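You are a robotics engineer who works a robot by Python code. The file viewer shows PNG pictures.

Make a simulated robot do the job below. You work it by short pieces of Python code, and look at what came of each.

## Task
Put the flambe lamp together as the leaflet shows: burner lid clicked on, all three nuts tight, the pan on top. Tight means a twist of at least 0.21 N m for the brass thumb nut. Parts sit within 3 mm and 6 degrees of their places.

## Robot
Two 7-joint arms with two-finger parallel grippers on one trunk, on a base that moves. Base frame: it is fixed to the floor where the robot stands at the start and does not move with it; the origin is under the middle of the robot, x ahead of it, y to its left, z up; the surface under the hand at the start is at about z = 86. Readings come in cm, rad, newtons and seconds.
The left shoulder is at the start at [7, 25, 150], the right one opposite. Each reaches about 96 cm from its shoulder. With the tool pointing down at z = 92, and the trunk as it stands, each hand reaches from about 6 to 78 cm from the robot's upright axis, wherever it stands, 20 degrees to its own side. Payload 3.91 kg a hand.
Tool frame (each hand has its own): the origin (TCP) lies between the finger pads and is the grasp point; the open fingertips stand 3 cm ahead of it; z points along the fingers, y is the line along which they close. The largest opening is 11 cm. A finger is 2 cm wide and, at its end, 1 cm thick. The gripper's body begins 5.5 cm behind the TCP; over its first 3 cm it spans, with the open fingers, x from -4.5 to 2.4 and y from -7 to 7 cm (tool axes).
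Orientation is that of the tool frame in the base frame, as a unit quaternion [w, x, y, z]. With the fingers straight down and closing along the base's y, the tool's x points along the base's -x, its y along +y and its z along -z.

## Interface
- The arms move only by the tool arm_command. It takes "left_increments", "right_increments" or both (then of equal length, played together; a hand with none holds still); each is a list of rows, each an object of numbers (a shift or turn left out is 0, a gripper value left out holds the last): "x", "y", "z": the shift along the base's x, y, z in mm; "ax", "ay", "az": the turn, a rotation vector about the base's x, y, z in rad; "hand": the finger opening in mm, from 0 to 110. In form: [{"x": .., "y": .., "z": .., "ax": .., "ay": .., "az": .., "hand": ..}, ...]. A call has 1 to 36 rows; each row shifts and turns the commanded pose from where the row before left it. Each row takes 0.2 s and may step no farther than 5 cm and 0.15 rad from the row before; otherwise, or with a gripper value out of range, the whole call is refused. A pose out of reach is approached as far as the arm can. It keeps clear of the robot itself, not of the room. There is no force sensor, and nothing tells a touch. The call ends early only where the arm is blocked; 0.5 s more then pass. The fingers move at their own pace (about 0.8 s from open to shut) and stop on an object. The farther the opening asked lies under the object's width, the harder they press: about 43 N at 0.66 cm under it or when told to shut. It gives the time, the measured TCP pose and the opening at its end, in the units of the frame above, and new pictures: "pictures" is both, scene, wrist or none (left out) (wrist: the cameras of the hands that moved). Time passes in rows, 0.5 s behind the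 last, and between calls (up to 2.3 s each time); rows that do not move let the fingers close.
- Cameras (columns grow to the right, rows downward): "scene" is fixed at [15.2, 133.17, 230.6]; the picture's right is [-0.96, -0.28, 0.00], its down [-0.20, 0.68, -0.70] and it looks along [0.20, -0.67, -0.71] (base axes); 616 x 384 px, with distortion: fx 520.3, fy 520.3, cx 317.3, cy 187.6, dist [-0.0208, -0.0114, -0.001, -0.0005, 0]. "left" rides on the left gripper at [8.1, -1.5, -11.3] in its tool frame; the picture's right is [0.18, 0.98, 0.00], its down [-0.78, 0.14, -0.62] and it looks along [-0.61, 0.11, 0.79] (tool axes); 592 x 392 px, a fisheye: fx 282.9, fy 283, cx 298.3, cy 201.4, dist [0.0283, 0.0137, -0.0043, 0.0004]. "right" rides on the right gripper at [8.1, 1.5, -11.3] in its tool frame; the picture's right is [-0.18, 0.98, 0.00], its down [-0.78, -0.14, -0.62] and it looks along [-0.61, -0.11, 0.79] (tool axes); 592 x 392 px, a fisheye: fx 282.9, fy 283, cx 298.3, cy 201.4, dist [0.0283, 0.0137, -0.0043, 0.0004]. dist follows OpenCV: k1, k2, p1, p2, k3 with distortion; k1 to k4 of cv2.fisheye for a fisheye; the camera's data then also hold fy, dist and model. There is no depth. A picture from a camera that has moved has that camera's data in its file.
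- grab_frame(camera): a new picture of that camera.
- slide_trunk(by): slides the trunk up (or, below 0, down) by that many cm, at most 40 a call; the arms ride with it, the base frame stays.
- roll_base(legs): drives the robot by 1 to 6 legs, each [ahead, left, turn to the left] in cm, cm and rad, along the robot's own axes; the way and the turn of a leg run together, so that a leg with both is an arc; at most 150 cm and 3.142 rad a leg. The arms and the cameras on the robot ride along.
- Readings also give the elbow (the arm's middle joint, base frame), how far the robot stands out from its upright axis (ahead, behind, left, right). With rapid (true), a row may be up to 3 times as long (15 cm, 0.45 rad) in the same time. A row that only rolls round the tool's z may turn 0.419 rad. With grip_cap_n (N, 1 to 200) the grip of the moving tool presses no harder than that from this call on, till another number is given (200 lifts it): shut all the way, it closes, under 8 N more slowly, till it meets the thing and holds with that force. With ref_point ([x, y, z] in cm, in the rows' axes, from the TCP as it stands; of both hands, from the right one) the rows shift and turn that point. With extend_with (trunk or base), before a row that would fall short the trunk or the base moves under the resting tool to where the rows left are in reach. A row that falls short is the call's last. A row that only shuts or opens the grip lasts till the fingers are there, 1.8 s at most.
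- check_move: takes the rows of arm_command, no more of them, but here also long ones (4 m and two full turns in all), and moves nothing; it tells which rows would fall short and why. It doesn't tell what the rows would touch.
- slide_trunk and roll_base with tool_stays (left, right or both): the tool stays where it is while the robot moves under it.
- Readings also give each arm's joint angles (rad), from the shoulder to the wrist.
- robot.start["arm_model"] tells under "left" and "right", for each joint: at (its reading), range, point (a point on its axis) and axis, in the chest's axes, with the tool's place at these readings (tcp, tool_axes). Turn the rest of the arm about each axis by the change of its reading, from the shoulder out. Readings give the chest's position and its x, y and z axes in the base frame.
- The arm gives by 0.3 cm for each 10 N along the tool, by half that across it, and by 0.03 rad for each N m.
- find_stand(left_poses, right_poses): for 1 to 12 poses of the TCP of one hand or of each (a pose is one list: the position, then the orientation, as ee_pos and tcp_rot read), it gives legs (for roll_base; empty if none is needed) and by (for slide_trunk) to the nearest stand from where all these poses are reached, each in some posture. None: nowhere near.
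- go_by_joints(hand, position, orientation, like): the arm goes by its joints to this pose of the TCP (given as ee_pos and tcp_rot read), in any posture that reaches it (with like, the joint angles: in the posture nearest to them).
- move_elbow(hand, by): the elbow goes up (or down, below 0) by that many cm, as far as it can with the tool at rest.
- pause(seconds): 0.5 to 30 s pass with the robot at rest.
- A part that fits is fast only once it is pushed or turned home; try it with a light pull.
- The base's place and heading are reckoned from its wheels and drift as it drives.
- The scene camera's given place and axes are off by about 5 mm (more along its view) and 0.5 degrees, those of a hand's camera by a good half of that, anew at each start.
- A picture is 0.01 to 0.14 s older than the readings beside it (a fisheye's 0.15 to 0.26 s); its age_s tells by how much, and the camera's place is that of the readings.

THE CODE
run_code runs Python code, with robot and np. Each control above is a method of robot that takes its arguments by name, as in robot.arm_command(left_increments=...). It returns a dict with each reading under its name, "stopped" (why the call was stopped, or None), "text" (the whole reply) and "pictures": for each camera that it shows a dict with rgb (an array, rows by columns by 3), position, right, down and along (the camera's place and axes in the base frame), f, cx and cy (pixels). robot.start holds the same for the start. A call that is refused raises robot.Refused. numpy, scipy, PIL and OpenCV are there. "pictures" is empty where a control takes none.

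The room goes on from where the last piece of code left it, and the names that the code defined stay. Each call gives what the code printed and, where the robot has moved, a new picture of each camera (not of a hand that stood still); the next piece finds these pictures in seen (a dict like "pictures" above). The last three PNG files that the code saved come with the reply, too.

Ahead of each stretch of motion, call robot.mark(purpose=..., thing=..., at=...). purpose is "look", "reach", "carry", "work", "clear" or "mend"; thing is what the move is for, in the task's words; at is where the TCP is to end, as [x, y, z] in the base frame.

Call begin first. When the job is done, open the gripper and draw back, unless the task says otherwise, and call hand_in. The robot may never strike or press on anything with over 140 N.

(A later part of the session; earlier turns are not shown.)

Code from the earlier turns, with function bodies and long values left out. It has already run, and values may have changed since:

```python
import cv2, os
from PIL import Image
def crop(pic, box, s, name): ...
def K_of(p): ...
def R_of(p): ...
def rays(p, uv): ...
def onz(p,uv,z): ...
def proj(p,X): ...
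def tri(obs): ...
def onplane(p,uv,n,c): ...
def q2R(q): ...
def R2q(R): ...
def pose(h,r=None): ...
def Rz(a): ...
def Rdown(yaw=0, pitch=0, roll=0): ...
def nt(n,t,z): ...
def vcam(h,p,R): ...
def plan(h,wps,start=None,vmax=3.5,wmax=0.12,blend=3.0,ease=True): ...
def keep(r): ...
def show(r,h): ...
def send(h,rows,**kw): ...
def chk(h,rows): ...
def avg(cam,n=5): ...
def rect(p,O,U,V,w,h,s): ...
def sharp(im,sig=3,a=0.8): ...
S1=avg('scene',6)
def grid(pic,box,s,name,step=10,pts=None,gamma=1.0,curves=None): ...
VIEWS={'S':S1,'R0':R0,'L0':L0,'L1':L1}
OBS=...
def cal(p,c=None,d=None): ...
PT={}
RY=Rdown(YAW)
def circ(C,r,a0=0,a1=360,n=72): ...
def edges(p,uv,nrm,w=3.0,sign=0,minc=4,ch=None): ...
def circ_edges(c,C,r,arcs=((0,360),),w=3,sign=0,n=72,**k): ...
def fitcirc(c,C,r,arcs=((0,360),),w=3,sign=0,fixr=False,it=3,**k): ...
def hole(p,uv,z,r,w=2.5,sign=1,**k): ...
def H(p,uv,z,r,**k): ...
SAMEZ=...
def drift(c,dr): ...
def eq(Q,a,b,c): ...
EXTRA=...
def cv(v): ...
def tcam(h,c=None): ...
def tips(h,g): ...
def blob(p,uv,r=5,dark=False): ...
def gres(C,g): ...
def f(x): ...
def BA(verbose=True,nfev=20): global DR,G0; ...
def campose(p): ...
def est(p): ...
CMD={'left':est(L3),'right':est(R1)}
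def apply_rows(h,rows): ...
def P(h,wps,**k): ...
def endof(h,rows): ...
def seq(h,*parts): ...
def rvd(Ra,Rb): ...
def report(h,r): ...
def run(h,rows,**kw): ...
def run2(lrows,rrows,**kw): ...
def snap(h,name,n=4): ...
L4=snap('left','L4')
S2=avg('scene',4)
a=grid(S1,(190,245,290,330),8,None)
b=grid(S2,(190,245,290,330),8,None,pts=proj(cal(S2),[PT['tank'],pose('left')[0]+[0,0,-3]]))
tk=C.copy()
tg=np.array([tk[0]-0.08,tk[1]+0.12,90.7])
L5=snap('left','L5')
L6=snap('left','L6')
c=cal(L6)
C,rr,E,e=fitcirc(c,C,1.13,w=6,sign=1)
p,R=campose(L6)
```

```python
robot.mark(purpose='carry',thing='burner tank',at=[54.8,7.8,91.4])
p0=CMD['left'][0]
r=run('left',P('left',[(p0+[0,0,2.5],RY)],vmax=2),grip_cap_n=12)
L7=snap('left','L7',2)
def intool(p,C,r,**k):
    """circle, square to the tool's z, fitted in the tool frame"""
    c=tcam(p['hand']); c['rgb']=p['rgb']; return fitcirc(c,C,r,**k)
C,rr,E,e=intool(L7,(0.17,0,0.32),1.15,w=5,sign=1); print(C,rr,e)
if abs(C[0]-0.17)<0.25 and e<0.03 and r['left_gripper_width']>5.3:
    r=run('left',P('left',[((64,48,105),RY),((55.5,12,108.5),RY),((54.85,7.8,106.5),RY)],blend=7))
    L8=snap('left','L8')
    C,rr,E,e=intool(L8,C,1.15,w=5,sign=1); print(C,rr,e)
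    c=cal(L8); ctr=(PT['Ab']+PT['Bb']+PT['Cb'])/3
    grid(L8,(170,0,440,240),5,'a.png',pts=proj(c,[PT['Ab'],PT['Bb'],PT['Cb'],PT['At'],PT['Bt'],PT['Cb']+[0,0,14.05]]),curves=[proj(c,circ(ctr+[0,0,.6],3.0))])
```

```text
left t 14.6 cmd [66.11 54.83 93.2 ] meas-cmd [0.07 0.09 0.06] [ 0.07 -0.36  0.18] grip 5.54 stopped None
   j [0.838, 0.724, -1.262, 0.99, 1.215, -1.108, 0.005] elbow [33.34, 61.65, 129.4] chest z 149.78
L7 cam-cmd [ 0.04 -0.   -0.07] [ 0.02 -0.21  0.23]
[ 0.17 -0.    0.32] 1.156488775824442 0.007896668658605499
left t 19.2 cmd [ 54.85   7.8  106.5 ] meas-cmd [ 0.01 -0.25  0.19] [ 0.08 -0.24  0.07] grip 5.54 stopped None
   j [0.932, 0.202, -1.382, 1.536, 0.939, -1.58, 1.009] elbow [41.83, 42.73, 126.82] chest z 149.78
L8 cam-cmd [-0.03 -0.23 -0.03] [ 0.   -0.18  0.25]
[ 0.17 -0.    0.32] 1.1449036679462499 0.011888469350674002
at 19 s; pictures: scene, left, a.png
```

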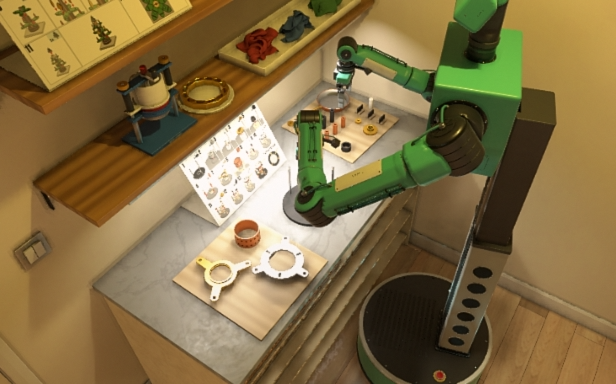

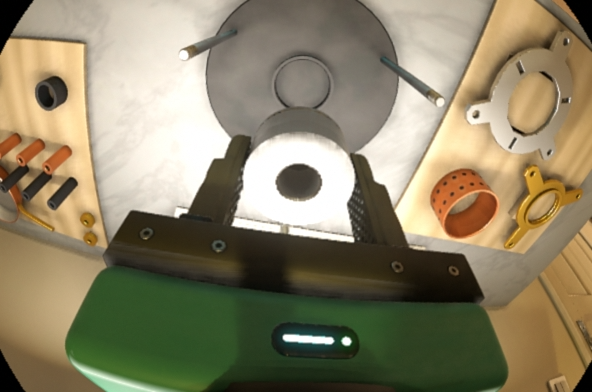

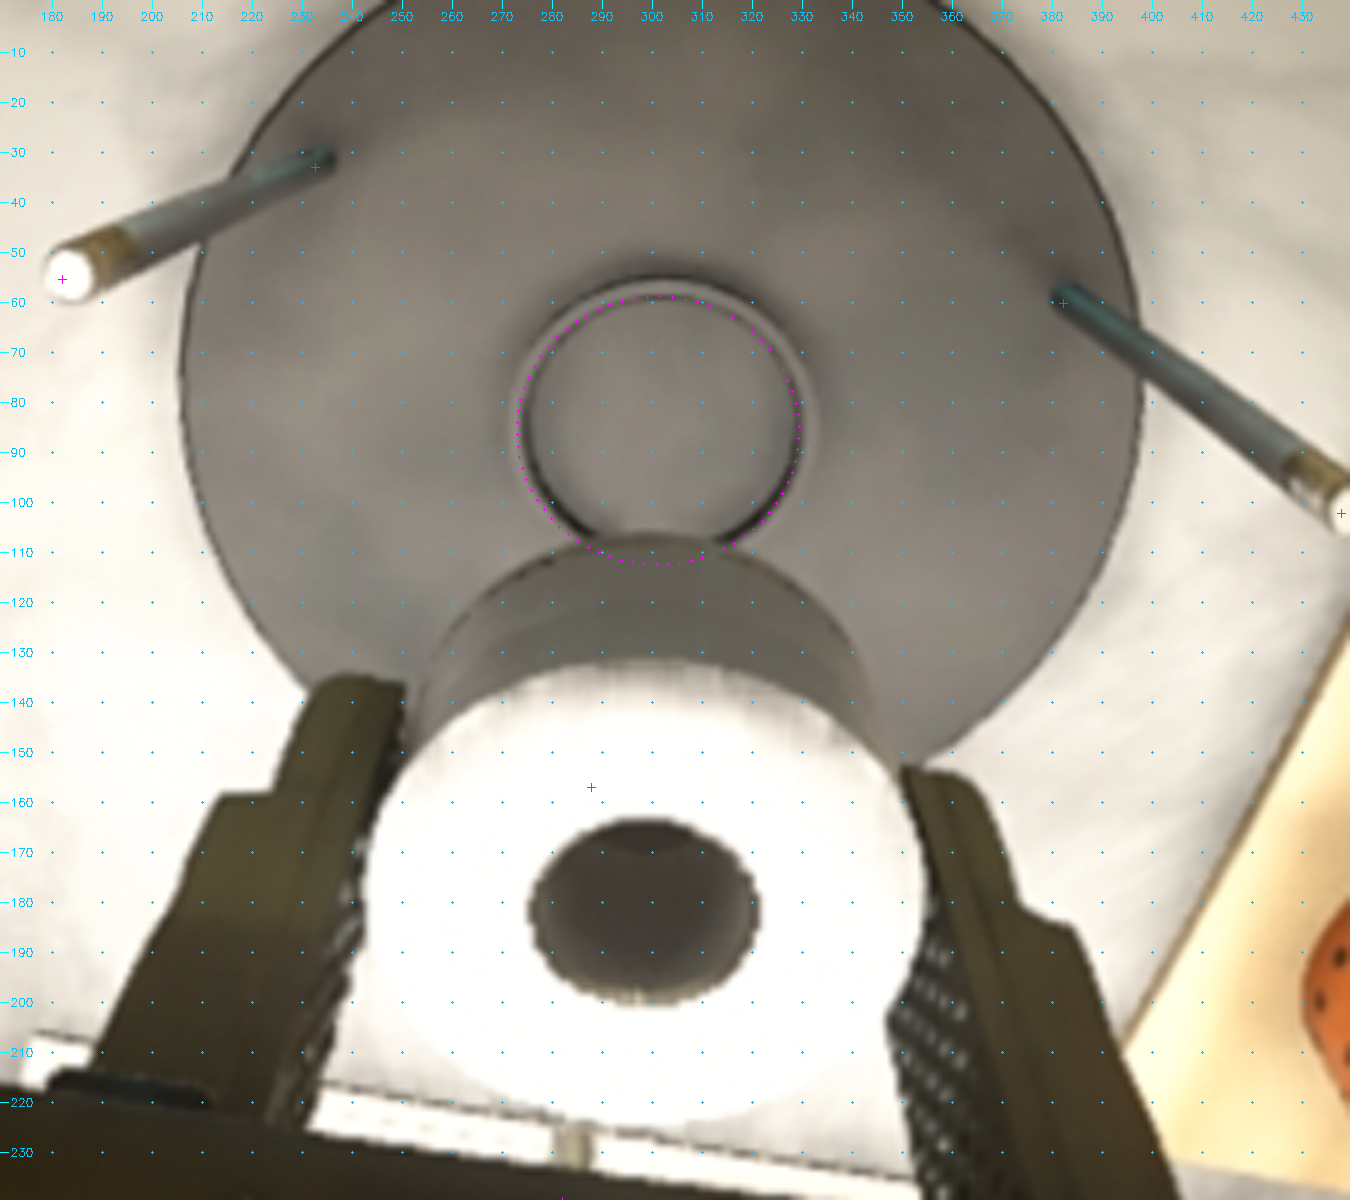

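```python
HOLES=dict(cu1=(.46,1),cu2=(.46,1),cu3=(.46,1),bk1=(.46,1),bk2=(.46,1),bk3=(.46,1),nut1=(.43,1),nut2=(.43,1),nut3=(.43,1),lid=(1.13,1),wick=(.96,-1),
           th1=(.5,1),th2=(.5,1),th3=(.5,1),sp1=(.5,0),sp2=(.5,0),sp3=(.5,0),At=(.35,-1),Bt=(.35,-1),Ct=(.35,-1))
PT['Ct']=PT['Cb']+[0,0,14.05]; PT['sp2']=np.array([66.9,41.6,88.91])
def auto(v,names,w=3,name='a.png'):
    p=VIEWS[v]; c=cv(v); out={}; tiles=[]
    for n in names:
        r0,sg=HOLES[n]; u0=proj(c,PT[n])[0]
        if not(6<u0[0]<586 and 6<u0[1]<300): continue
        try: C,rr,E,e=fitcirc(c,PT[n],r0,w=w,sign=sg)
        except Exception as ex: print(n,'failed'); continue
        u=proj(c,C)[0]; ok=abs(rr-r0)<0.075 and e<0.03 and len(E)>50
        print(n,'ok' if ok else 'BAD',u,'shift',(C-PT[n])[:2],'r %.3f e %.3f'%(rr,e),len(E))
        if ok: out[n]=tuple(u)
        x,y=int(np.clip(u0[0],16,576)),int(max(u0[1],16))
        t=grid(p,(x-16,y-16,x+16,y+16),8,None,step=5,curves=[E],pts=[u]); cv2.putText(t,n,(100,245),0,.7,(0,255,0),2); tiles.append(t)
    while len(tiles)%5: tiles.append(tiles[0]*0)
    if name: Image.fromarray(np.concatenate([np.concatenate(tiles[i:i+5],1) for i in range(0,len(tiles),5)],0)).save(name)
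    return out
o=auto('L8',['At','Ct','th1','th2','th3','sp1','sp2','sp3','cu1','cu2','bk1','bk2','nut1','nut2'],w=2.5)
c=cal(L8)
print('ring top inner',fitcirc(c,ctr+[0,0,.5],3.0,arcs=((30,130),(200,300)),w=2.5,sign=1)[:2])
print('disc',fitcirc(c,ctr,10.9,arcs=((30,70),(80,110),(240,295)),w=4,sign=1,n=300)[:2])
```

```text
At ok [439.81 101.78] shift [-0.04  0.14] r 0.300 e 0.006 72
Ct ok [183.39  54.58] shift [-0.03  0.1 ] r 0.293 e 0.007 72
th1 ok [564.92  41.54] shift [-0.09  0.02] r 0.456 e 0.018 72
th2 BAD [548.81 151.93] shift [-0.2   0.02] r 0.423 e 0.029 72
th3 ok [475.57 113.84] shift [-0.14  0.07] r 0.521 e 0.009 72
sp1 BAD [510.55 243.61] shift [-0.31 -0.05] r 0.451 e 0.026 40
sp2 BAD [531.48 173.74] shift [-0.18 -0.02] r 0.397 e 0.018 72
sp3 BAD [576.9  195.86] shift [-0.2  -0.05] r 0.388 e 0.019 72
cu1 BAD [ 47.41 167.97] shift [-0.04  0.39] r 0.374 e 0.030 72
cu2 BAD [ 20.18 159.66] shift [-0.09  0.4 ] r 0.357 e 0.033 72
bk1 BAD [ 50.4  205.46] shift [-0.01 -0.1 ] r 0.696 e 0.024 65
bk2 ok [ 25.39 196.11] shift [-0.07  0.26] r 0.434 e 0.029 72
nut1 BAD [ 84.98 222.7 ] shift [ 0.16 -0.08] r 0.310 e 0.010 58
nut2 BAD [ 86.72 240.67] shift [-0.04 -0.33] r 0.358 e 0.030 65
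ring top inner (array([54.65,  7.92, 87.8 ]), np.float64(3.008233645622447))
disc (array([54.56,  7.93, 87.3 ]), np.float64(10.689198387903444))
at 19 s; pictures: a.png
```

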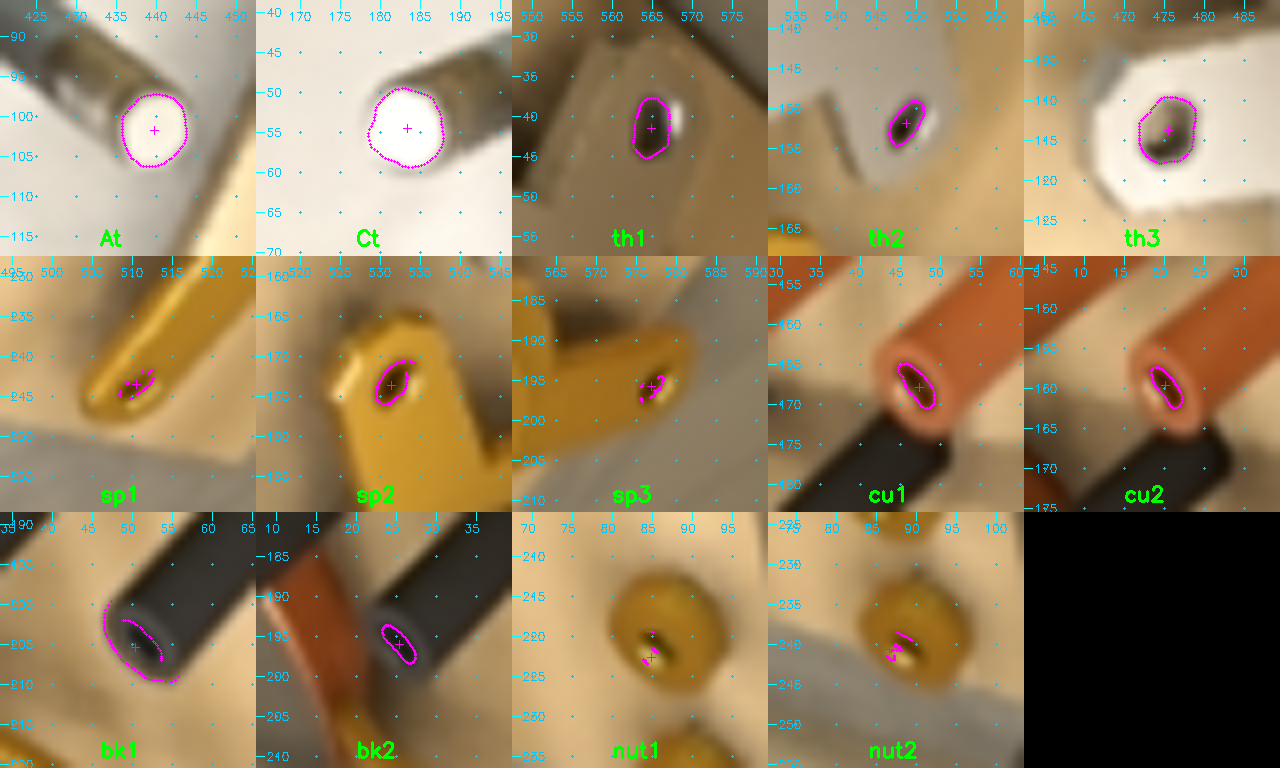

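```python
HOLES.update(At=(.3,-1),Bt=(.3,-1),Ct=(.3,-1))
OBS['L8']=dict(At=o['At'],Ct=o['Ct'],th3=o['th3'],Ab=(382.6,58.2),Cb=(234.2,31.4),th1=(565.5,41.5),th2=(549.4,152.3),sp1=(510.8,244.0),sp2=(532.1,174.2),sp3=(577.4,196.3),cu1=(46.6,168.2),cu2=(19.4,160),bk1=(51.3,204.6),bk2=(25.4,196.1),nut1=(85.6,222.0),nut2=(88.6,241.0))
OBS['S'].update(sp2=(246.7,262.7),Ct=(332.9,166.6))
o5=auto('L5',['th2','sp2'],name=None); OBS['L5']=o5
EXTRA.append(lambda Q,C:eq(Q,'sp1','sp2','sp3'))
Q=BA()
ctr=(PT['Ab']+PT['Bb']+PT['Cb'])/3; print(ctr,[PT[k] for k in('At','Bt','Ct')])
c=cv('L8'); print('ring top inner',fitcirc(c,ctr+[0,0,.5],3.0,arcs=((30,130),(200,300)),w=2.5,sign=1)[:2])
print('disc',fitcirc(c,ctr,10.7,arcs=((30,70),(80,110),(240,295)),w=4,sign=1,n=300)[:2])
```

```text
th2 ok [ 99.51 150.01] shift [0.1 0. ] r 0.541 e 0.014 72
sp2 ok [106.57 200.81] shift [ 0.1  -0.06] r 0.546 e 0.018 60
scene [ 0.02 -0.4  -0.38] [-0.69 -0.12  0.29] sd [0.34 0.34 0.29] [0.1  0.1  0.09]
left [ 0.11  0.08 -0.01] [-0.19 -0.2  -0.2 ] sd [0.02 0.06 0.11] [0.1  0.06 0.04]
right [0.07 0.25 0.16] [-0.25  0.1  -0.03] sd [0.02 0.06 0.11] [0.11 0.08 0.04]
drift [ 0.05 -0.08] -0.10906247665380493 G [ 3.03  0.02  0.99  0.11  2.41 -6.41  4.6   2.52]
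S rms 0.30 {'lFR': [0.2, -1.2]}
R0 rms 0.13 {} [-0.06 -0.06  0.  ] [-0.06  0.06  0.05]
L0 rms 0.27 {} [ 0.04  0.06 -0.05] [-0.02 -0.05  0.1 ]
L1 rms 0.15 {} [ 0.02  0.   -0.08] [0.09 0.06 0.  ]
R1 rms 0.22 {} [0.   0.06 0.06] [-0.06 -0.01 -0.01]
L2 rms 0.21 {} [ 0.01  0.   -0.  ] [-0.04  0.    0.02]
L3 rms 0.16 {} [-0.01 -0.01  0.09] [-0.14 -0.   -0.02]
L8 rms 0.29 {'Ab': [0.6, 0.9]} [ 0.03 -0.05 -0.01] [-0.03 -0.11 -0.06]
L5 rms 0.05 {} [-0.04 -0.   -0.01] [ 0.01  0.02 -0.02]
[54.73  7.86 87.25] [array([ 52.29,  16.7 , 101.38]), array([ 63.6 ,   5.57, 101.35]), array([ 48.31,   1.33, 101.36])]
ring top inner (array([54.8 ,  7.83, 87.75]), np.float64(3.010770138641947))
disc (array([54.73,  7.84, 87.25]), np.float64(10.695741019952663))
at 19 s; pictures: none, as the robot has not moved
```

```python
r=run('left',P('left',[((54.88,8.0,92.6),RY)],vmax=2.5))
L9=snap('left','L9')
C,rr,E,e=intool(L9,(0.17,0,0.32),1.15,w=5,sign=1); print(C,rr,e)
c=cal(L9); p,R=campose(L9); tb=p+R@(C+[0,0,3.72]); print('tank bottom',tb)
grid(L9,(140,0,470,200),4.5,'a.png',pts=proj(c,[PT['Ab'],PT['Bb'],PT['Cb']]),curves=[proj(c,circ(ctr+[0,0,.5],3.0)),proj(c,circ(ctr+[0,0,.5],3.3)),proj(c,circ(ctr,10.7,n=200))])
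```

```text
left t 21.2 cmd [54.88  8.   92.6 ] meas-cmd [ 0.1  -0.11 -0.04] [ 0.08 -0.24  0.18] grip 5.54 stopped None
   j [0.796, 0.133, -1.457, 1.227, 0.831, -1.321, 0.887] elbow [38.43, 39.49, 122.2] chest z 149.96
L9 cam-cmd [0.13 0.   0.  ] [ 0.12 -0.22  0.27]
[ 0.17 -0.01  0.32] 1.152203440392718 0.012121884019874685
tank bottom [54.86  8.05 88.56]
at 21 s; pictures: scene, left, a.png
```

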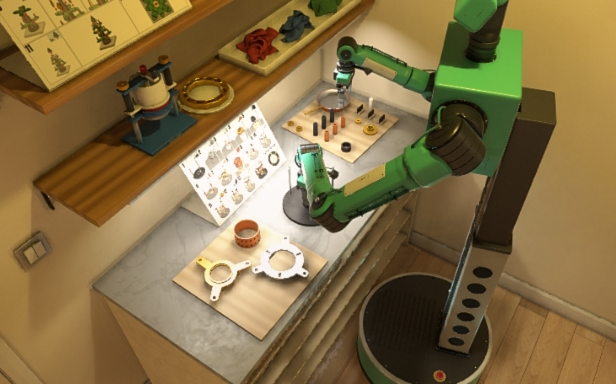

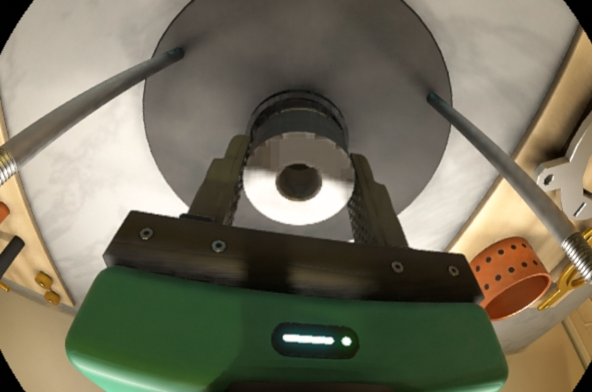

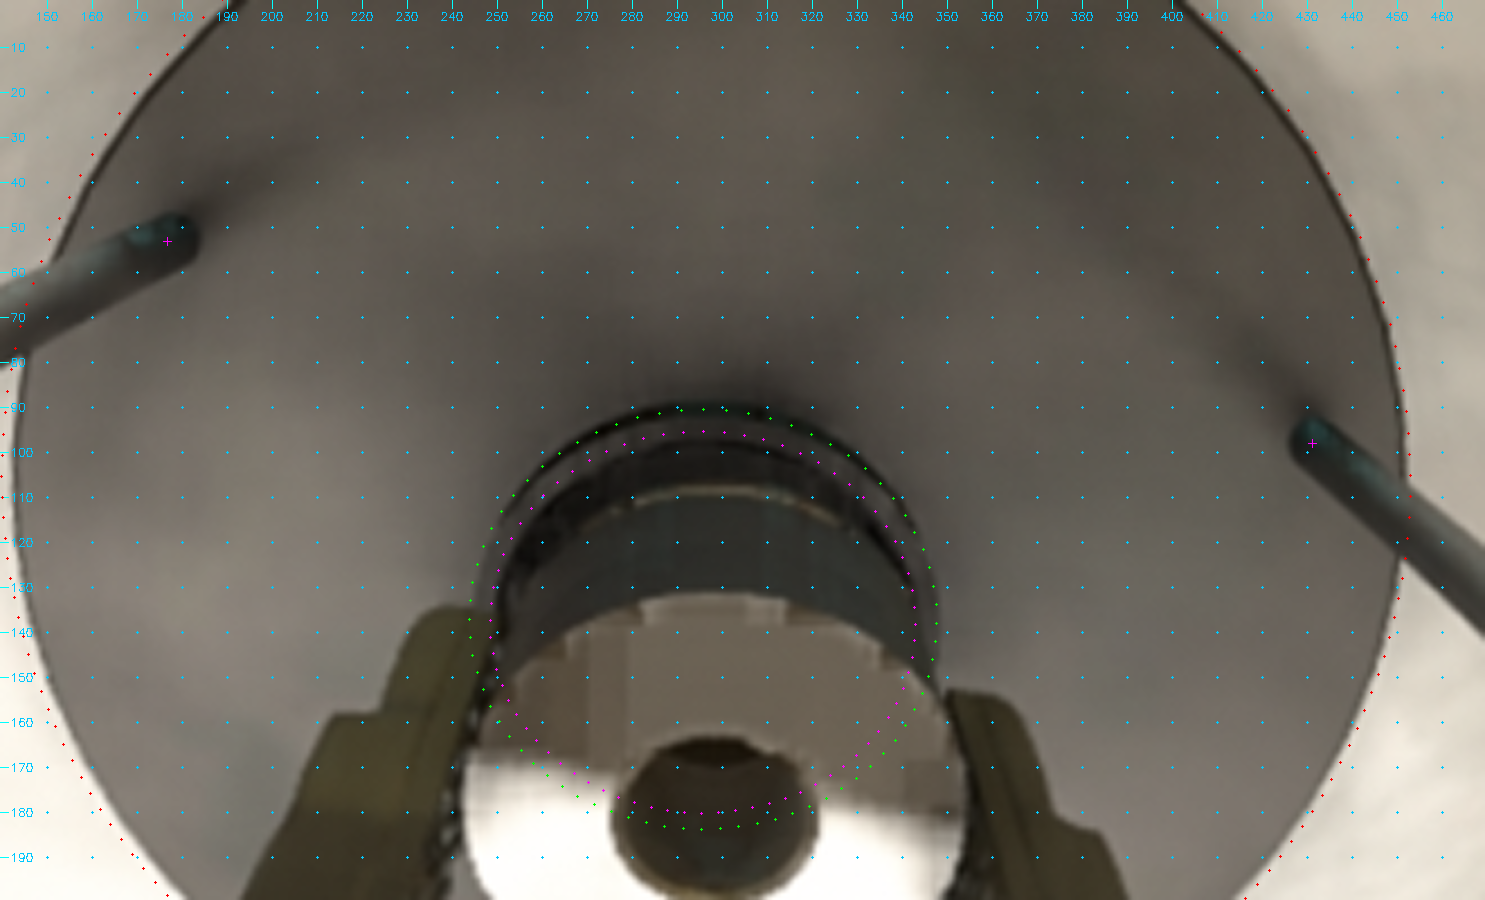

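```python
c=cal(L9)
for z in (87.25,87.0):
    print(z,'disc',fitcirc(c,np.r_[ctr[:2],z],10.6,arcs=((35,90),(115,135),(200,212),(240,295)),w=4,sign=1,n=300)[::3], fitcirc(c,np.r_[ctr[:2],z],10.6,arcs=((35,90),(115,135),(200,212),(240,295)),w=4,sign=1,n=300)[1],
      'rods',onz(c,[(431.6,98),(178.4,52.6)],z).tolist())
    print('  ring',fitcirc(c,np.r_[ctr[:2],z+.5],2.95,arcs=((95,235),),w=2.5,sign=1,n=200,minc=2)[:2])
o9=auto('L9',['th3'],name='b.png')
R2=snap('right','R2')
grid(R2,(480,0,592,200),6,'a.png',gamma=.8)
```

```text
87.25 disc (array([54.64,  7.93, 87.25]), np.float64(0.006168205058970422)) 10.561413839568461 rods [[52.26992128431438, 16.728004736461536, 87.25], [48.296884954311146, 1.4432486657692047, 87.25]]
  ring (array([54.84,  7.91, 87.75]), np.float64(3.0033804648479365))
87.0 disc (array([54.76,  7.92, 87.  ]), np.float64(0.006260388387636873)) 10.719740662032496 rods [[52.351760593830264, 16.848377657514572, 87.0], [48.31915910682925, 1.334467151926109, 87.0]]
  ring (array([54.97,  7.89, 87.5 ]), np.float64(3.0496228073488627))
th3 ok [547.71 179.04] shift [-0.11 -0.07] r 0.457 e 0.021 72
R2 cam-cmd [ 0.07 -0.11 -0.13] [ 0.12  0.03 -0.14]
at 21 s; pictures: b.png, a.png
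```

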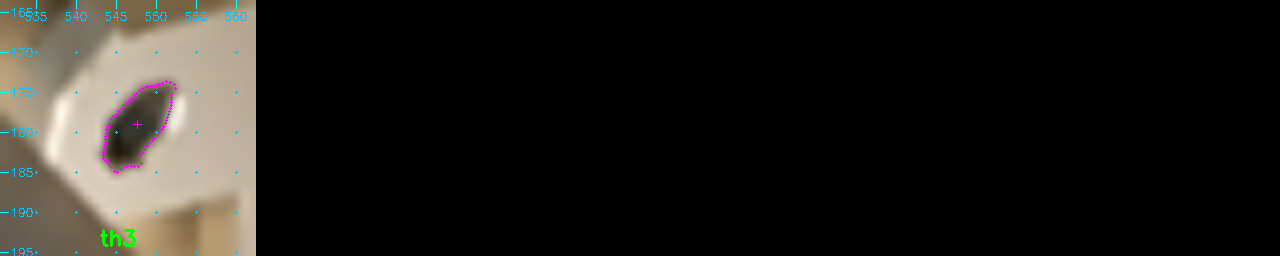

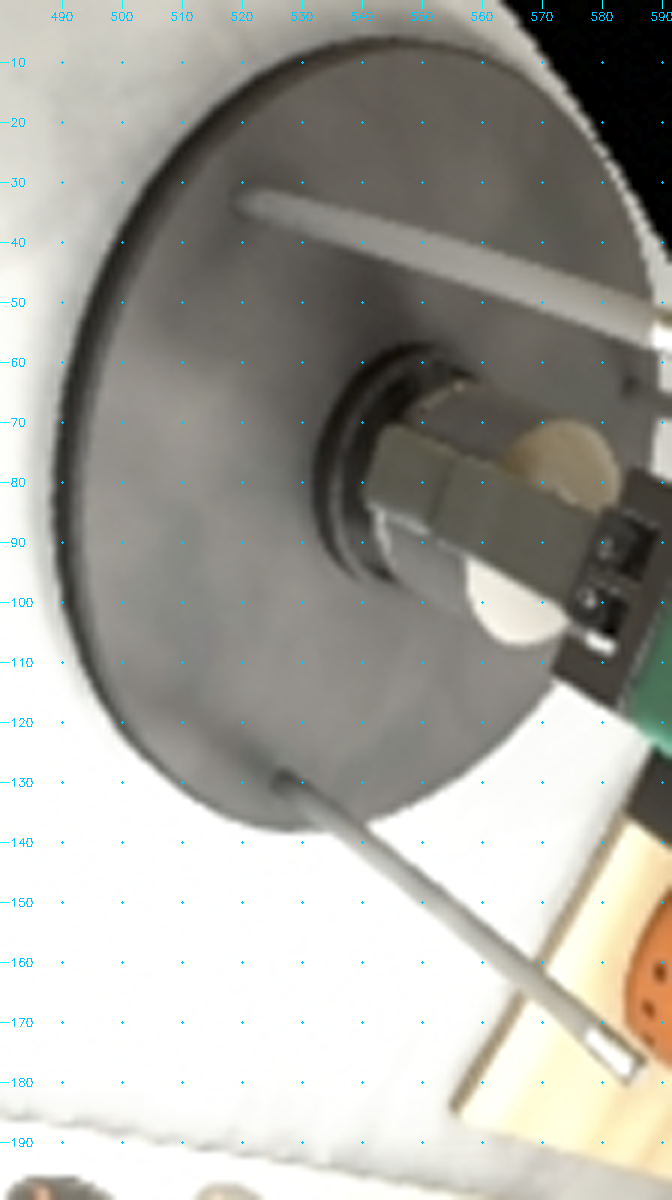

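```python
r=run('left',P('left',[((54.83,7.87,92.0),RY),((54.83,7.87,91.1),RY)],vmax=0.6,blend=0))
L10=snap('left','L10')
C,rr,E,e=intool(L10,(0.17,0,0.32),1.15,w=5,sign=1); print(C,rr,e)
c=cal(L10); p,R=campose(L10); tb=p+R@(C+[0,0,3.72]); print('tank bottom',tb)
print(fitcirc(c,np.r_[ctr[:2],87.05],10.6,arcs=((35,90),(115,135),(240,295)),w=4,sign=1,n=300)[:2])
R2b=avg('right')
a=grid(L10,(220,80,380,240),5,None,gamma=.7); b=grid(R2b,(512,40,592,120),10,None,gamma=.7)
Image.fromarray(np.concatenate([a,b],1)).save('a.png')
```

```text
left t 22.5 cmd [54.83  7.87 91.1 ] meas-cmd [-0.03  0.05  0.23] [ 0.07 -0.36  0.07] grip 5.54 stopped None
   j [0.78, 0.119, -1.461, 1.189, 0.819, -1.295, 0.874] elbow [38.27, 39.25, 121.86] chest z 149.96
L10 cam-cmd [-0.03  0.02  0.03] [ 0.04 -0.27  0.18]
[ 0.17 -0.01  0.32] 1.1516384397272195 0.011616754479963132
tank bottom [54.65  7.92 87.09]
(array([54.68,  7.94, 87.05]), np.float64(10.753194258933652))
at 22 s; pictures: scene, left, a.png
```

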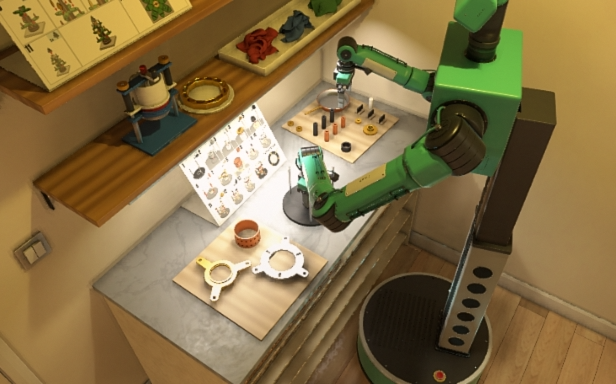

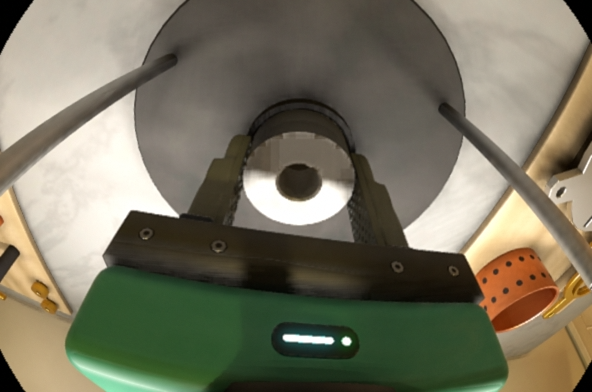

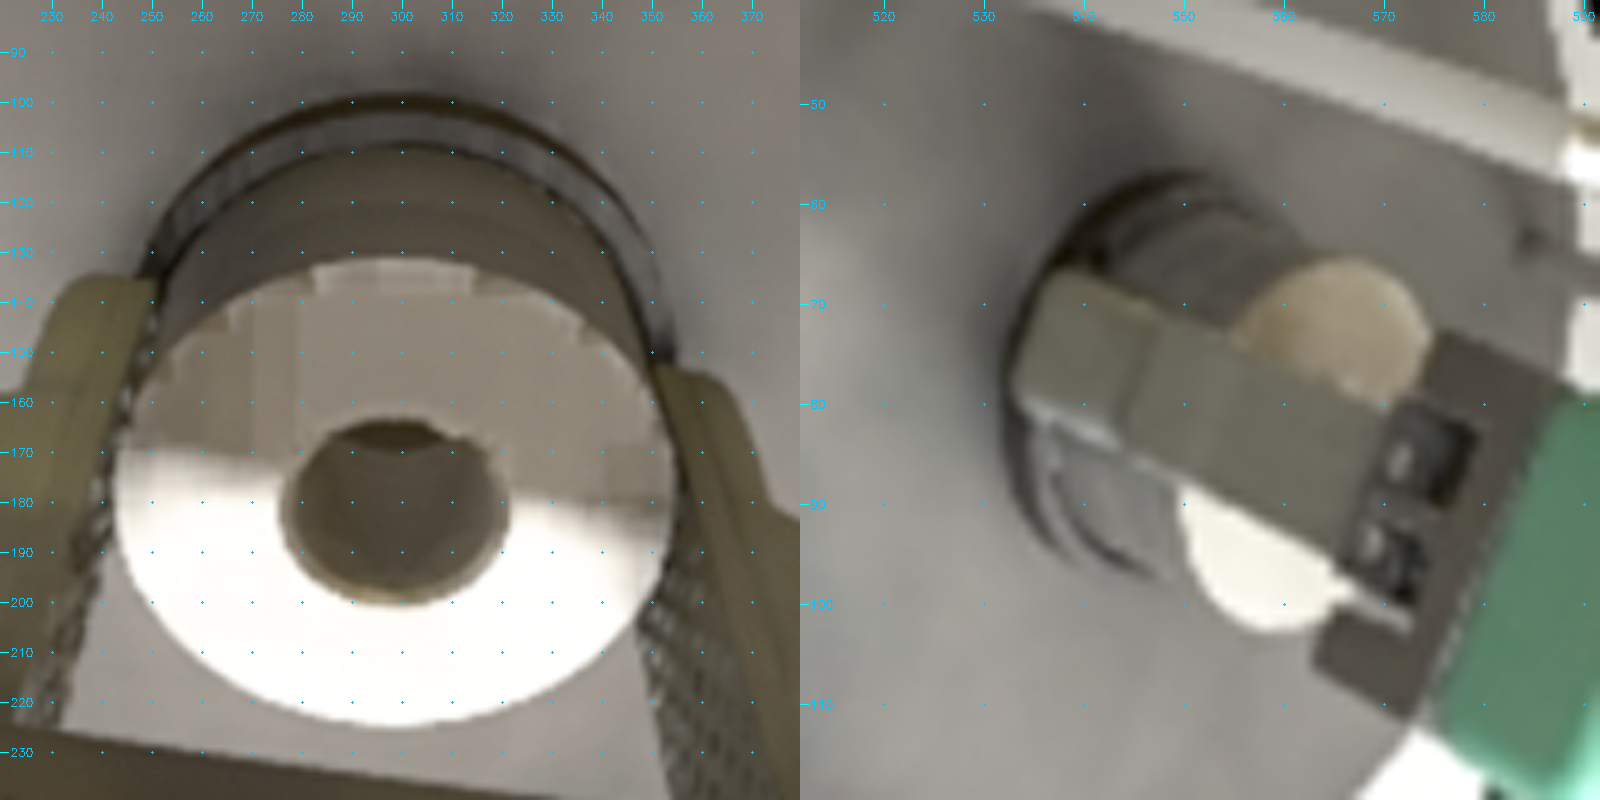

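```python
RPK=Rdown(-80,42); PPK=np.array([59,36,105.])
rows=seq('left',[{'hand':72}],([((54.83,7.87,107),RY),((56,20,109),Rdown(-35,12),100),(PPK,RPK)],dict(blend=3)))
rc=chk('left',rows[1:])
print(proj(cal(dict(vcam('left',PPK,RPK),hand='left')),[PT['At'],PT['Bt'],PT['Ct'],PT['Ab'],ctr,ctr+[0,0,20]]))
if 'every row is in reach' in rc['text']:
    robot.mark(purpose='clear',thing='burner tank',at=list(PPK))
    r=run('left',rows)
    L11=snap('left','L11')
    grid(L11,(180,60,420,250),5,'a.png')
```

```text
18 rows: every row is in reach
[[196.81 178.66]
 [271.6  206.26]
 [178.38 193.92]
 [221.94  74.7 ]
 [233.87 107.9 ]
 [209.64 234.48]]
left t 27.0 cmd [ 59.  36. 105.] meas-cmd [0.08 0.07 0.11] [-0.17 -0.26  0.  ] grip 9.98 stopped None
   j [0.775, 0.949, -1.258, 1.585, 1.813, -0.777, -1.154] elbow [27.54, 67.74, 132.69] chest z 149.81
L11 cam-cmd [0.04 0.01 0.09] [-0.17 -0.22  0.18]
at 27 s; pictures: scene, left, a.png
```

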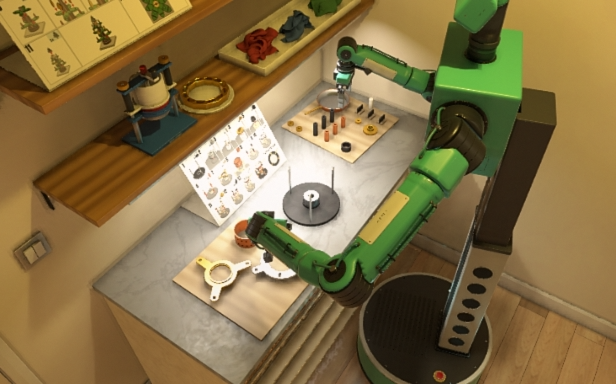

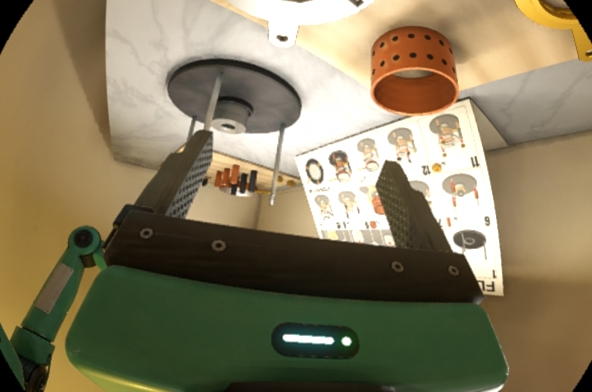

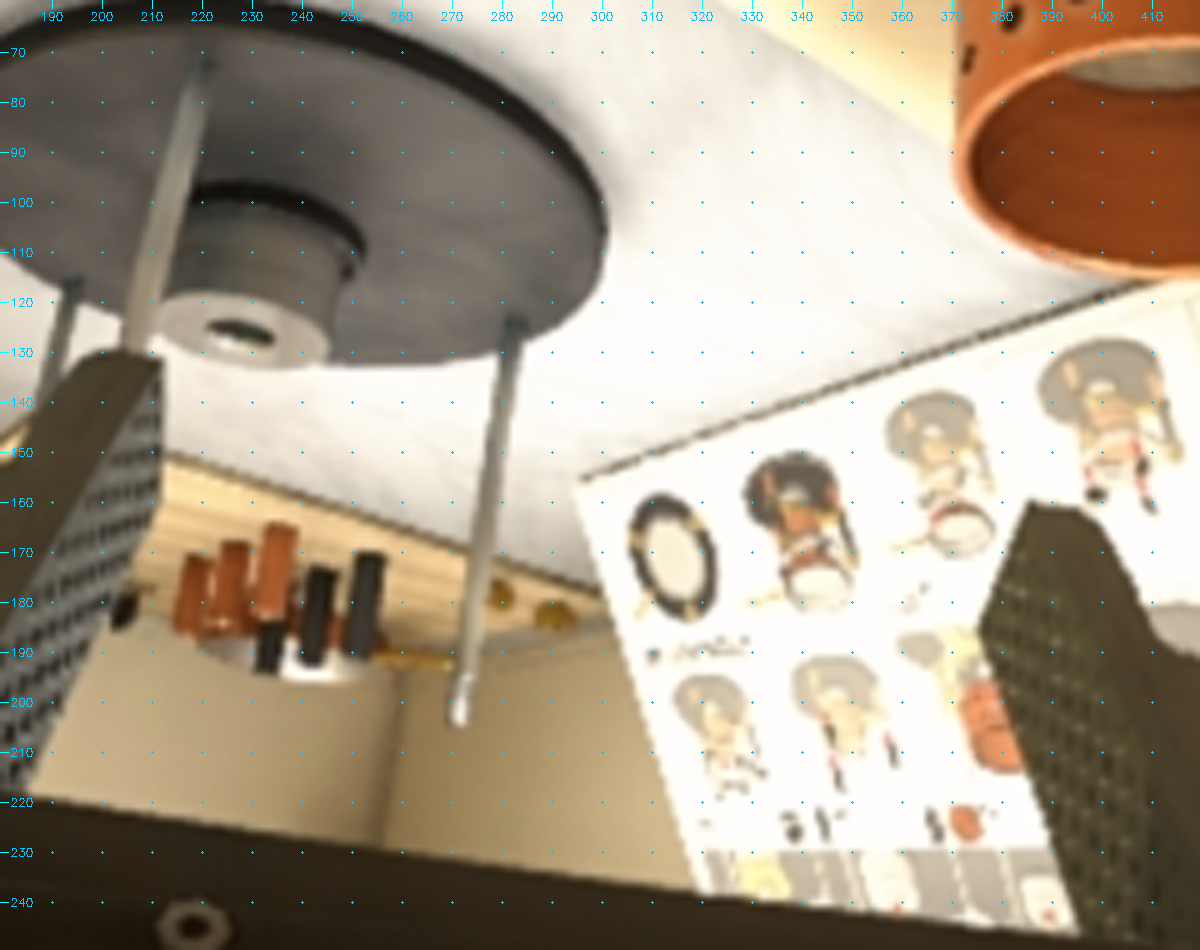

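```python
c=tcam('left'); d=rays(c,(298,169.6))[0]; o=c['position']; s=(-0.98-o[0])/d[0]; print('hole floor z in tool',o+s*d,'top at .32')
RW=Rdown(-102)
rows=P('right',[((PT['wick'][0],PT['wick'][1],99.5),RW,45)])
rc=chk('right',rows)
if 'every row is in reach' in rc['text']:
    robot.mark(purpose='reach',thing='wick',at=[45.6,-55.1,93.2])
    r=run('right',rows)
    R3=snap('right','R3')
    o3=auto('R3',['wick','nut3','lid'],w=5,name='b.png')
    grid(R3,(100,0,500,240),3.6,'a.png',step=20)
```

```text
hole floor z in tool [-0.98  0.16  3.46] top at .32
17 rows: every row is in reach
right t 31.4 cmd [ 45.65 -55.05  99.5 ] meas-cmd [-0.14 -0.06  0.03] [-0.23  0.11 -0.02] grip 4.5 stopped None
   j [0.042, 0.606, 0.424, 1.339, 0.522, -1.644, 1.302] elbow [13.01, -36.51, 117.57] chest z 149.91
R3 cam-cmd [ 0.03 -0.   -0.06] [-0.3   0.13 -0.04]
wick ok [296.82 123.22] shift [0.1  0.11] r 0.949 e 0.029 72
at 31 s; pictures: scene, right, b.png, a.png
```

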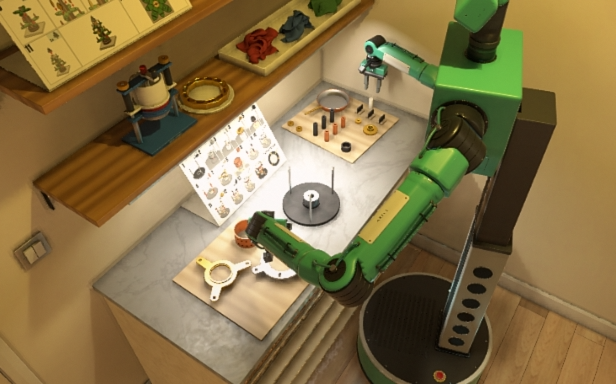

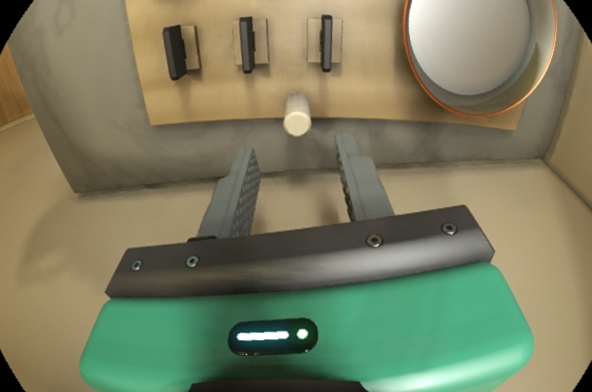

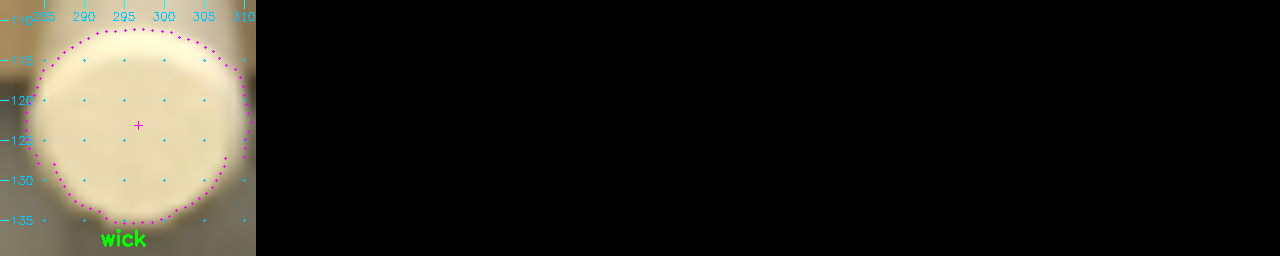

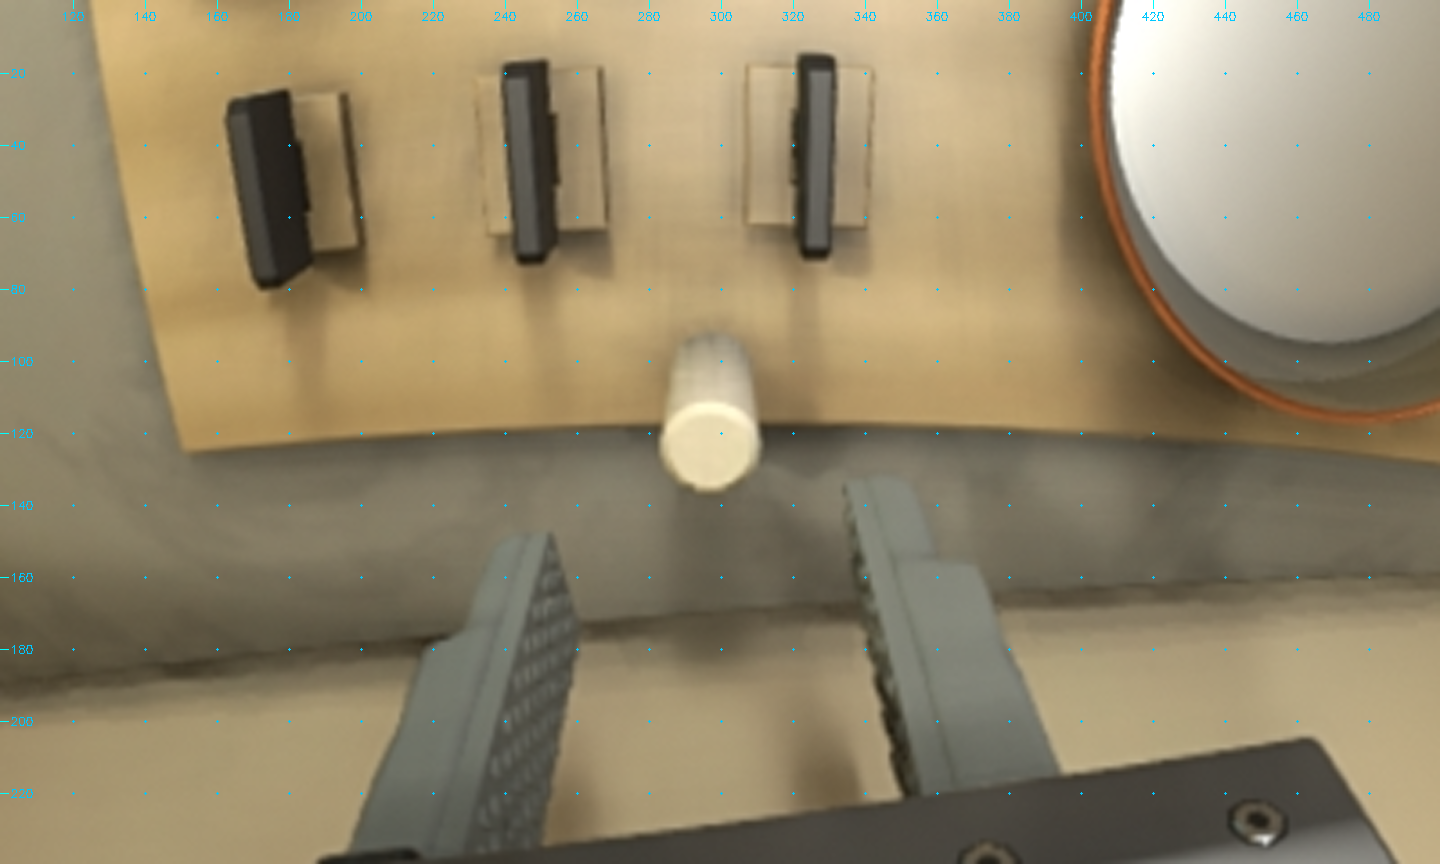

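```python
OBS['R3']=dict(wick=(296.8,123.3),rFR=(151.4,125.3)); OBS['S']['rFR']=(398.8,117.6); SAMEZ[3].append('rFR')
OBS['L11']=dict(Ab=(219.8,72.0),Bb=(282.6,123.6),Bt=(271.2,203.8),Cb=(193.9,116.2),cu1=(233.2,183.3),bk1=(252.3,189.3),bk2=(242.2,191.6))
OBS['L11'].update(auto('L11',['th3'],name=None))
OBS['L9']=dict(Ab=(431.6,98),Cb=(178.4,52.6),th3=(548.6,179.2))
Q=BA(); ctr=(PT['Ab']+PT['Bb']+PT['Cb'])/3; print(ctr,PT['wick'],PT['At'],PT['rFR'])
w=onz(cal(R3),(296.8,123.3),PT['wick'][2]); print(w,'foot',onz(cal(R3),(297,92),86.6))
robot.mark(purpose='reach',thing='wick',at=[w[0],w[1],93.05])
r=run('right',seq('right',([((w[0],w[1],93.05),RW,32)],dict(vmax=2.2)),[{'x':0},{'hand':0},{'x':0}]),grip_cap_n=7.5)
R4=snap('right','R4')
p,R=campose(R4); g=R.T@(w-p); print('expected',g)
C,rr,E,e=intool(R4,g,0.96,w=5,sign=0); print(C,rr,e)
grid(R4,(230,90,370,230),7,'a.png',curves=[E])
```

```text
th3 ok [282.19  37.58] shift [0.05 0.04] r 0.484 e 0.020 72
scene [ 0.14 -0.48 -0.29] [-0.72 -0.17  0.33] sd [0.33 0.34 0.28] [0.1  0.09 0.09]
left [0.11 0.08 0.01] [-0.21 -0.2  -0.18] sd [0.01 0.05 0.07] [0.08 0.06 0.04]
right [0.07 0.26 0.18] [-0.26  0.12 -0.03] sd [0.02 0.05 0.07] [0.1  0.08 0.04]
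drift [ 0.06 -0.06] -0.10061277714330041 G [ 3.01  0.01  0.99  0.1   2.41 -6.42  4.59  2.52]
S rms 0.30 {'lFR': [0.2, -1.3]}
R0 rms 0.15 {} [-0.06 -0.06 -0.01] [-0.04  0.09  0.03]
L0 rms 0.26 {} [ 0.04  0.05 -0.06] [ 0.   -0.04  0.12]
L1 rms 0.14 {} [ 0.02  0.01 -0.09] [0.11 0.07 0.01]
R1 rms 0.21 {} [0.01 0.09 0.04] [-0.03 -0.01 -0.01]
L2 rms 0.22 {} [ 0.01  0.01 -0.01] [-0.01  0.01  0.04]
L3 rms 0.16 {} [-0.01  0.    0.11] [-0.13 -0.01  0.  ]
L8 rms 0.31 {'Ab': [0.6, 0.9]} [ 0.04 -0.02 -0.02] [ 0.01 -0.11 -0.03]
L5 rms 0.06 {} [-0.03  0.   -0.  ] [ 0.    0.01 -0.01]
R3 rms 0.04 {} [-0.01 -0.03  0.  ] [-0.03  0.01  0.02]
L11 rms 0.65 {'cu1': [0.2, -1.4], 'bk1': [-0.8, 1.1]} [-0.02 -0.01 -0.04] [-0.02 -0.13 -0.04]
L9 rms 0.24 {} [ 0.01 -0.03  0.08] [-0.02 -0.   -0.06]
[54.75  7.91 87.29] [ 45.7  -55.06  91.84] [ 52.31  16.74 101.37] [ 31.82 -51.27  86.64]
[ 45.72 -55.02  91.84] foot [ 46.01 -54.3   86.6 ]
right t 34.5 cmd [ 45.72 -55.02  93.05] meas-cmd [-0.21 -0.13  0.12] [ 0.   -0.   -0.18] grip 1.84 stopped None
   j [0.066, 0.579, 0.377, 1.173, 0.51, -1.485, 1.262] elbow [13.86, -35.69, 117.3] chest z 149.9
R4 cam-cmd [-0.08 -0.11 -0.07] [ 0.07 -0.14 -0.21]
expected [0.12 0.06 1.14]
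[0.15 0.01 1.14] 0.9535907726066399 0.020561202355439567
at 35 s; pictures: scene, right, a.png
```

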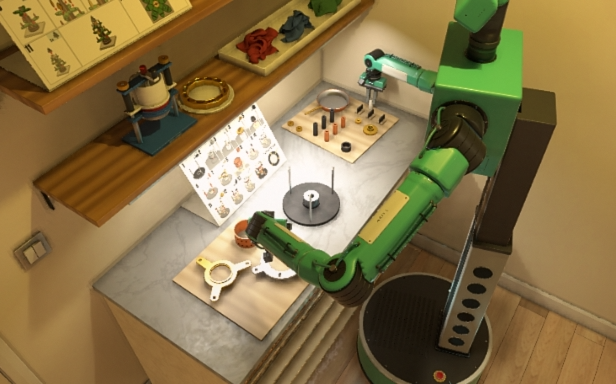

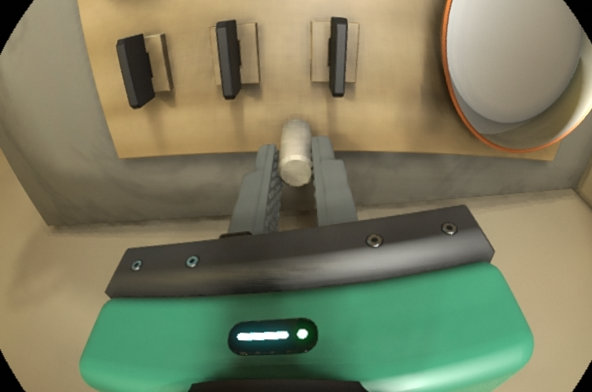

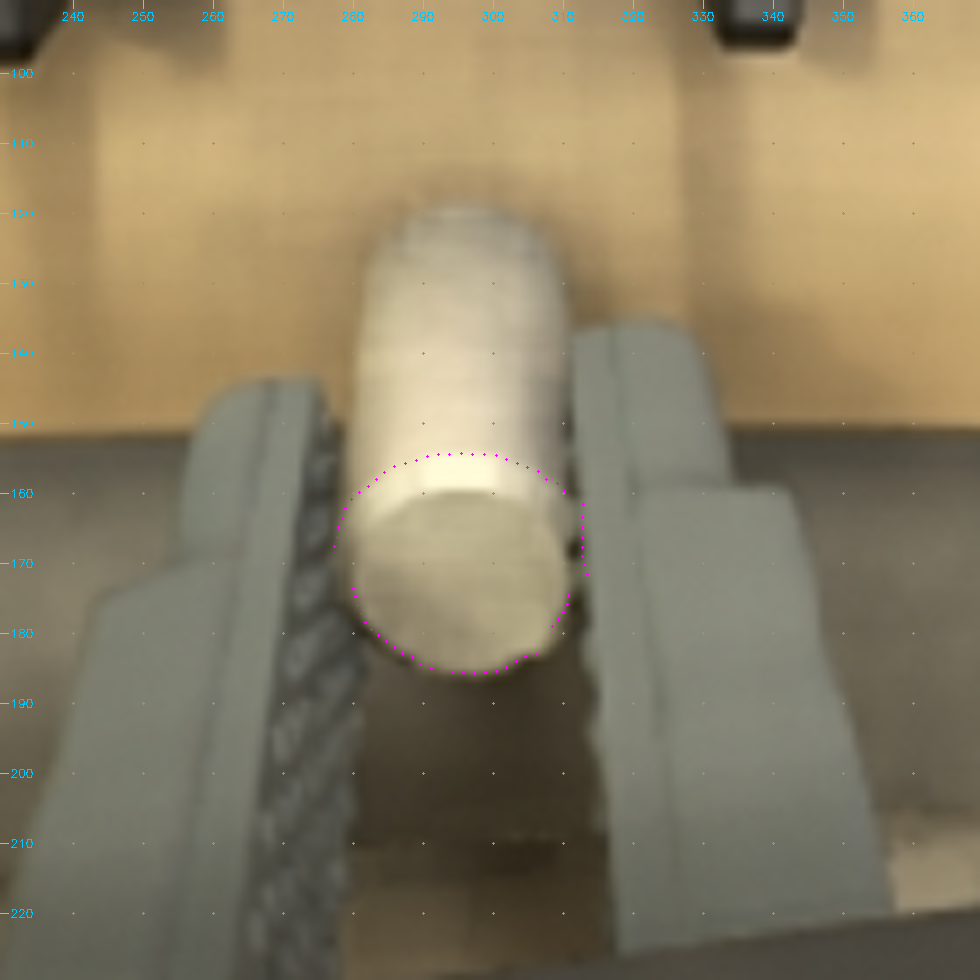

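```python
def tcp_for(X,g,R): return np.array(X,float)-R@np.array(g,float)
p0=CMD['right'][0]
tg=tcp_for((54.75,7.9,92.0),(0.14,0,6.38),RY); print(tg)
rows=P('right',[(p0+[0,0,8.5],RW),((48,-25,107),Rdown(-55)),(tg+[-0.5,-3,12.5],RY),(tg+[0,0,8],RY),(tg,RY)],blend=4)
rc=chk('right',rows)
if 'every row is in reach' in rc['text']:
    robot.mark(purpose='carry',thing='wick',at=[54.9,7.9,94.1])
    r=run('right',rows)
    R5=snap('right','R5')
    C,rr,E0,e=intool(R5,(0.15,0.01,1.14),0.96,w=3,sign=0); print(C,rr,e)
    c=cal(R5); p,R=campose(R5); print('wick bottom',p+R@np.array([0.14,0.01,6.38]))
    C,rr,E,e=fitcirc(c,(54.75,7.9,90.85),2.84,arcs=((70,260),),w=5,sign=0); print('tank',C,rr,e)
    grid(R5,(200,50,400,230),6,'a.png',curves=[E0,E])
```

```text
[54.89  7.86 98.38]
26 rows: every row is in reach
right t 40.8 cmd [54.89  7.86 98.38] meas-cmd [-0.29  0.04  0.05] [-0.11  0.01 -0.17] grip 1.84 stopped None
   j [0.641, 0.284, -1.133, 1.51, 0.684, -1.573, 1.281] elbow [33.64, -22.89, 119.22] chest z 149.84
R5 cam-cmd [-0.17  0.09  0.01] [-0.07  0.02 -0.16]
[0.11 0.   1.14] 0.9824661886967639 0.009558157997623273
wick bottom [54.58  7.99 92.01]
tank [54.68  7.87 90.85] 2.847477143802853 0.010814093166684247
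at 41 s; pictures: scene, right, a.png
```

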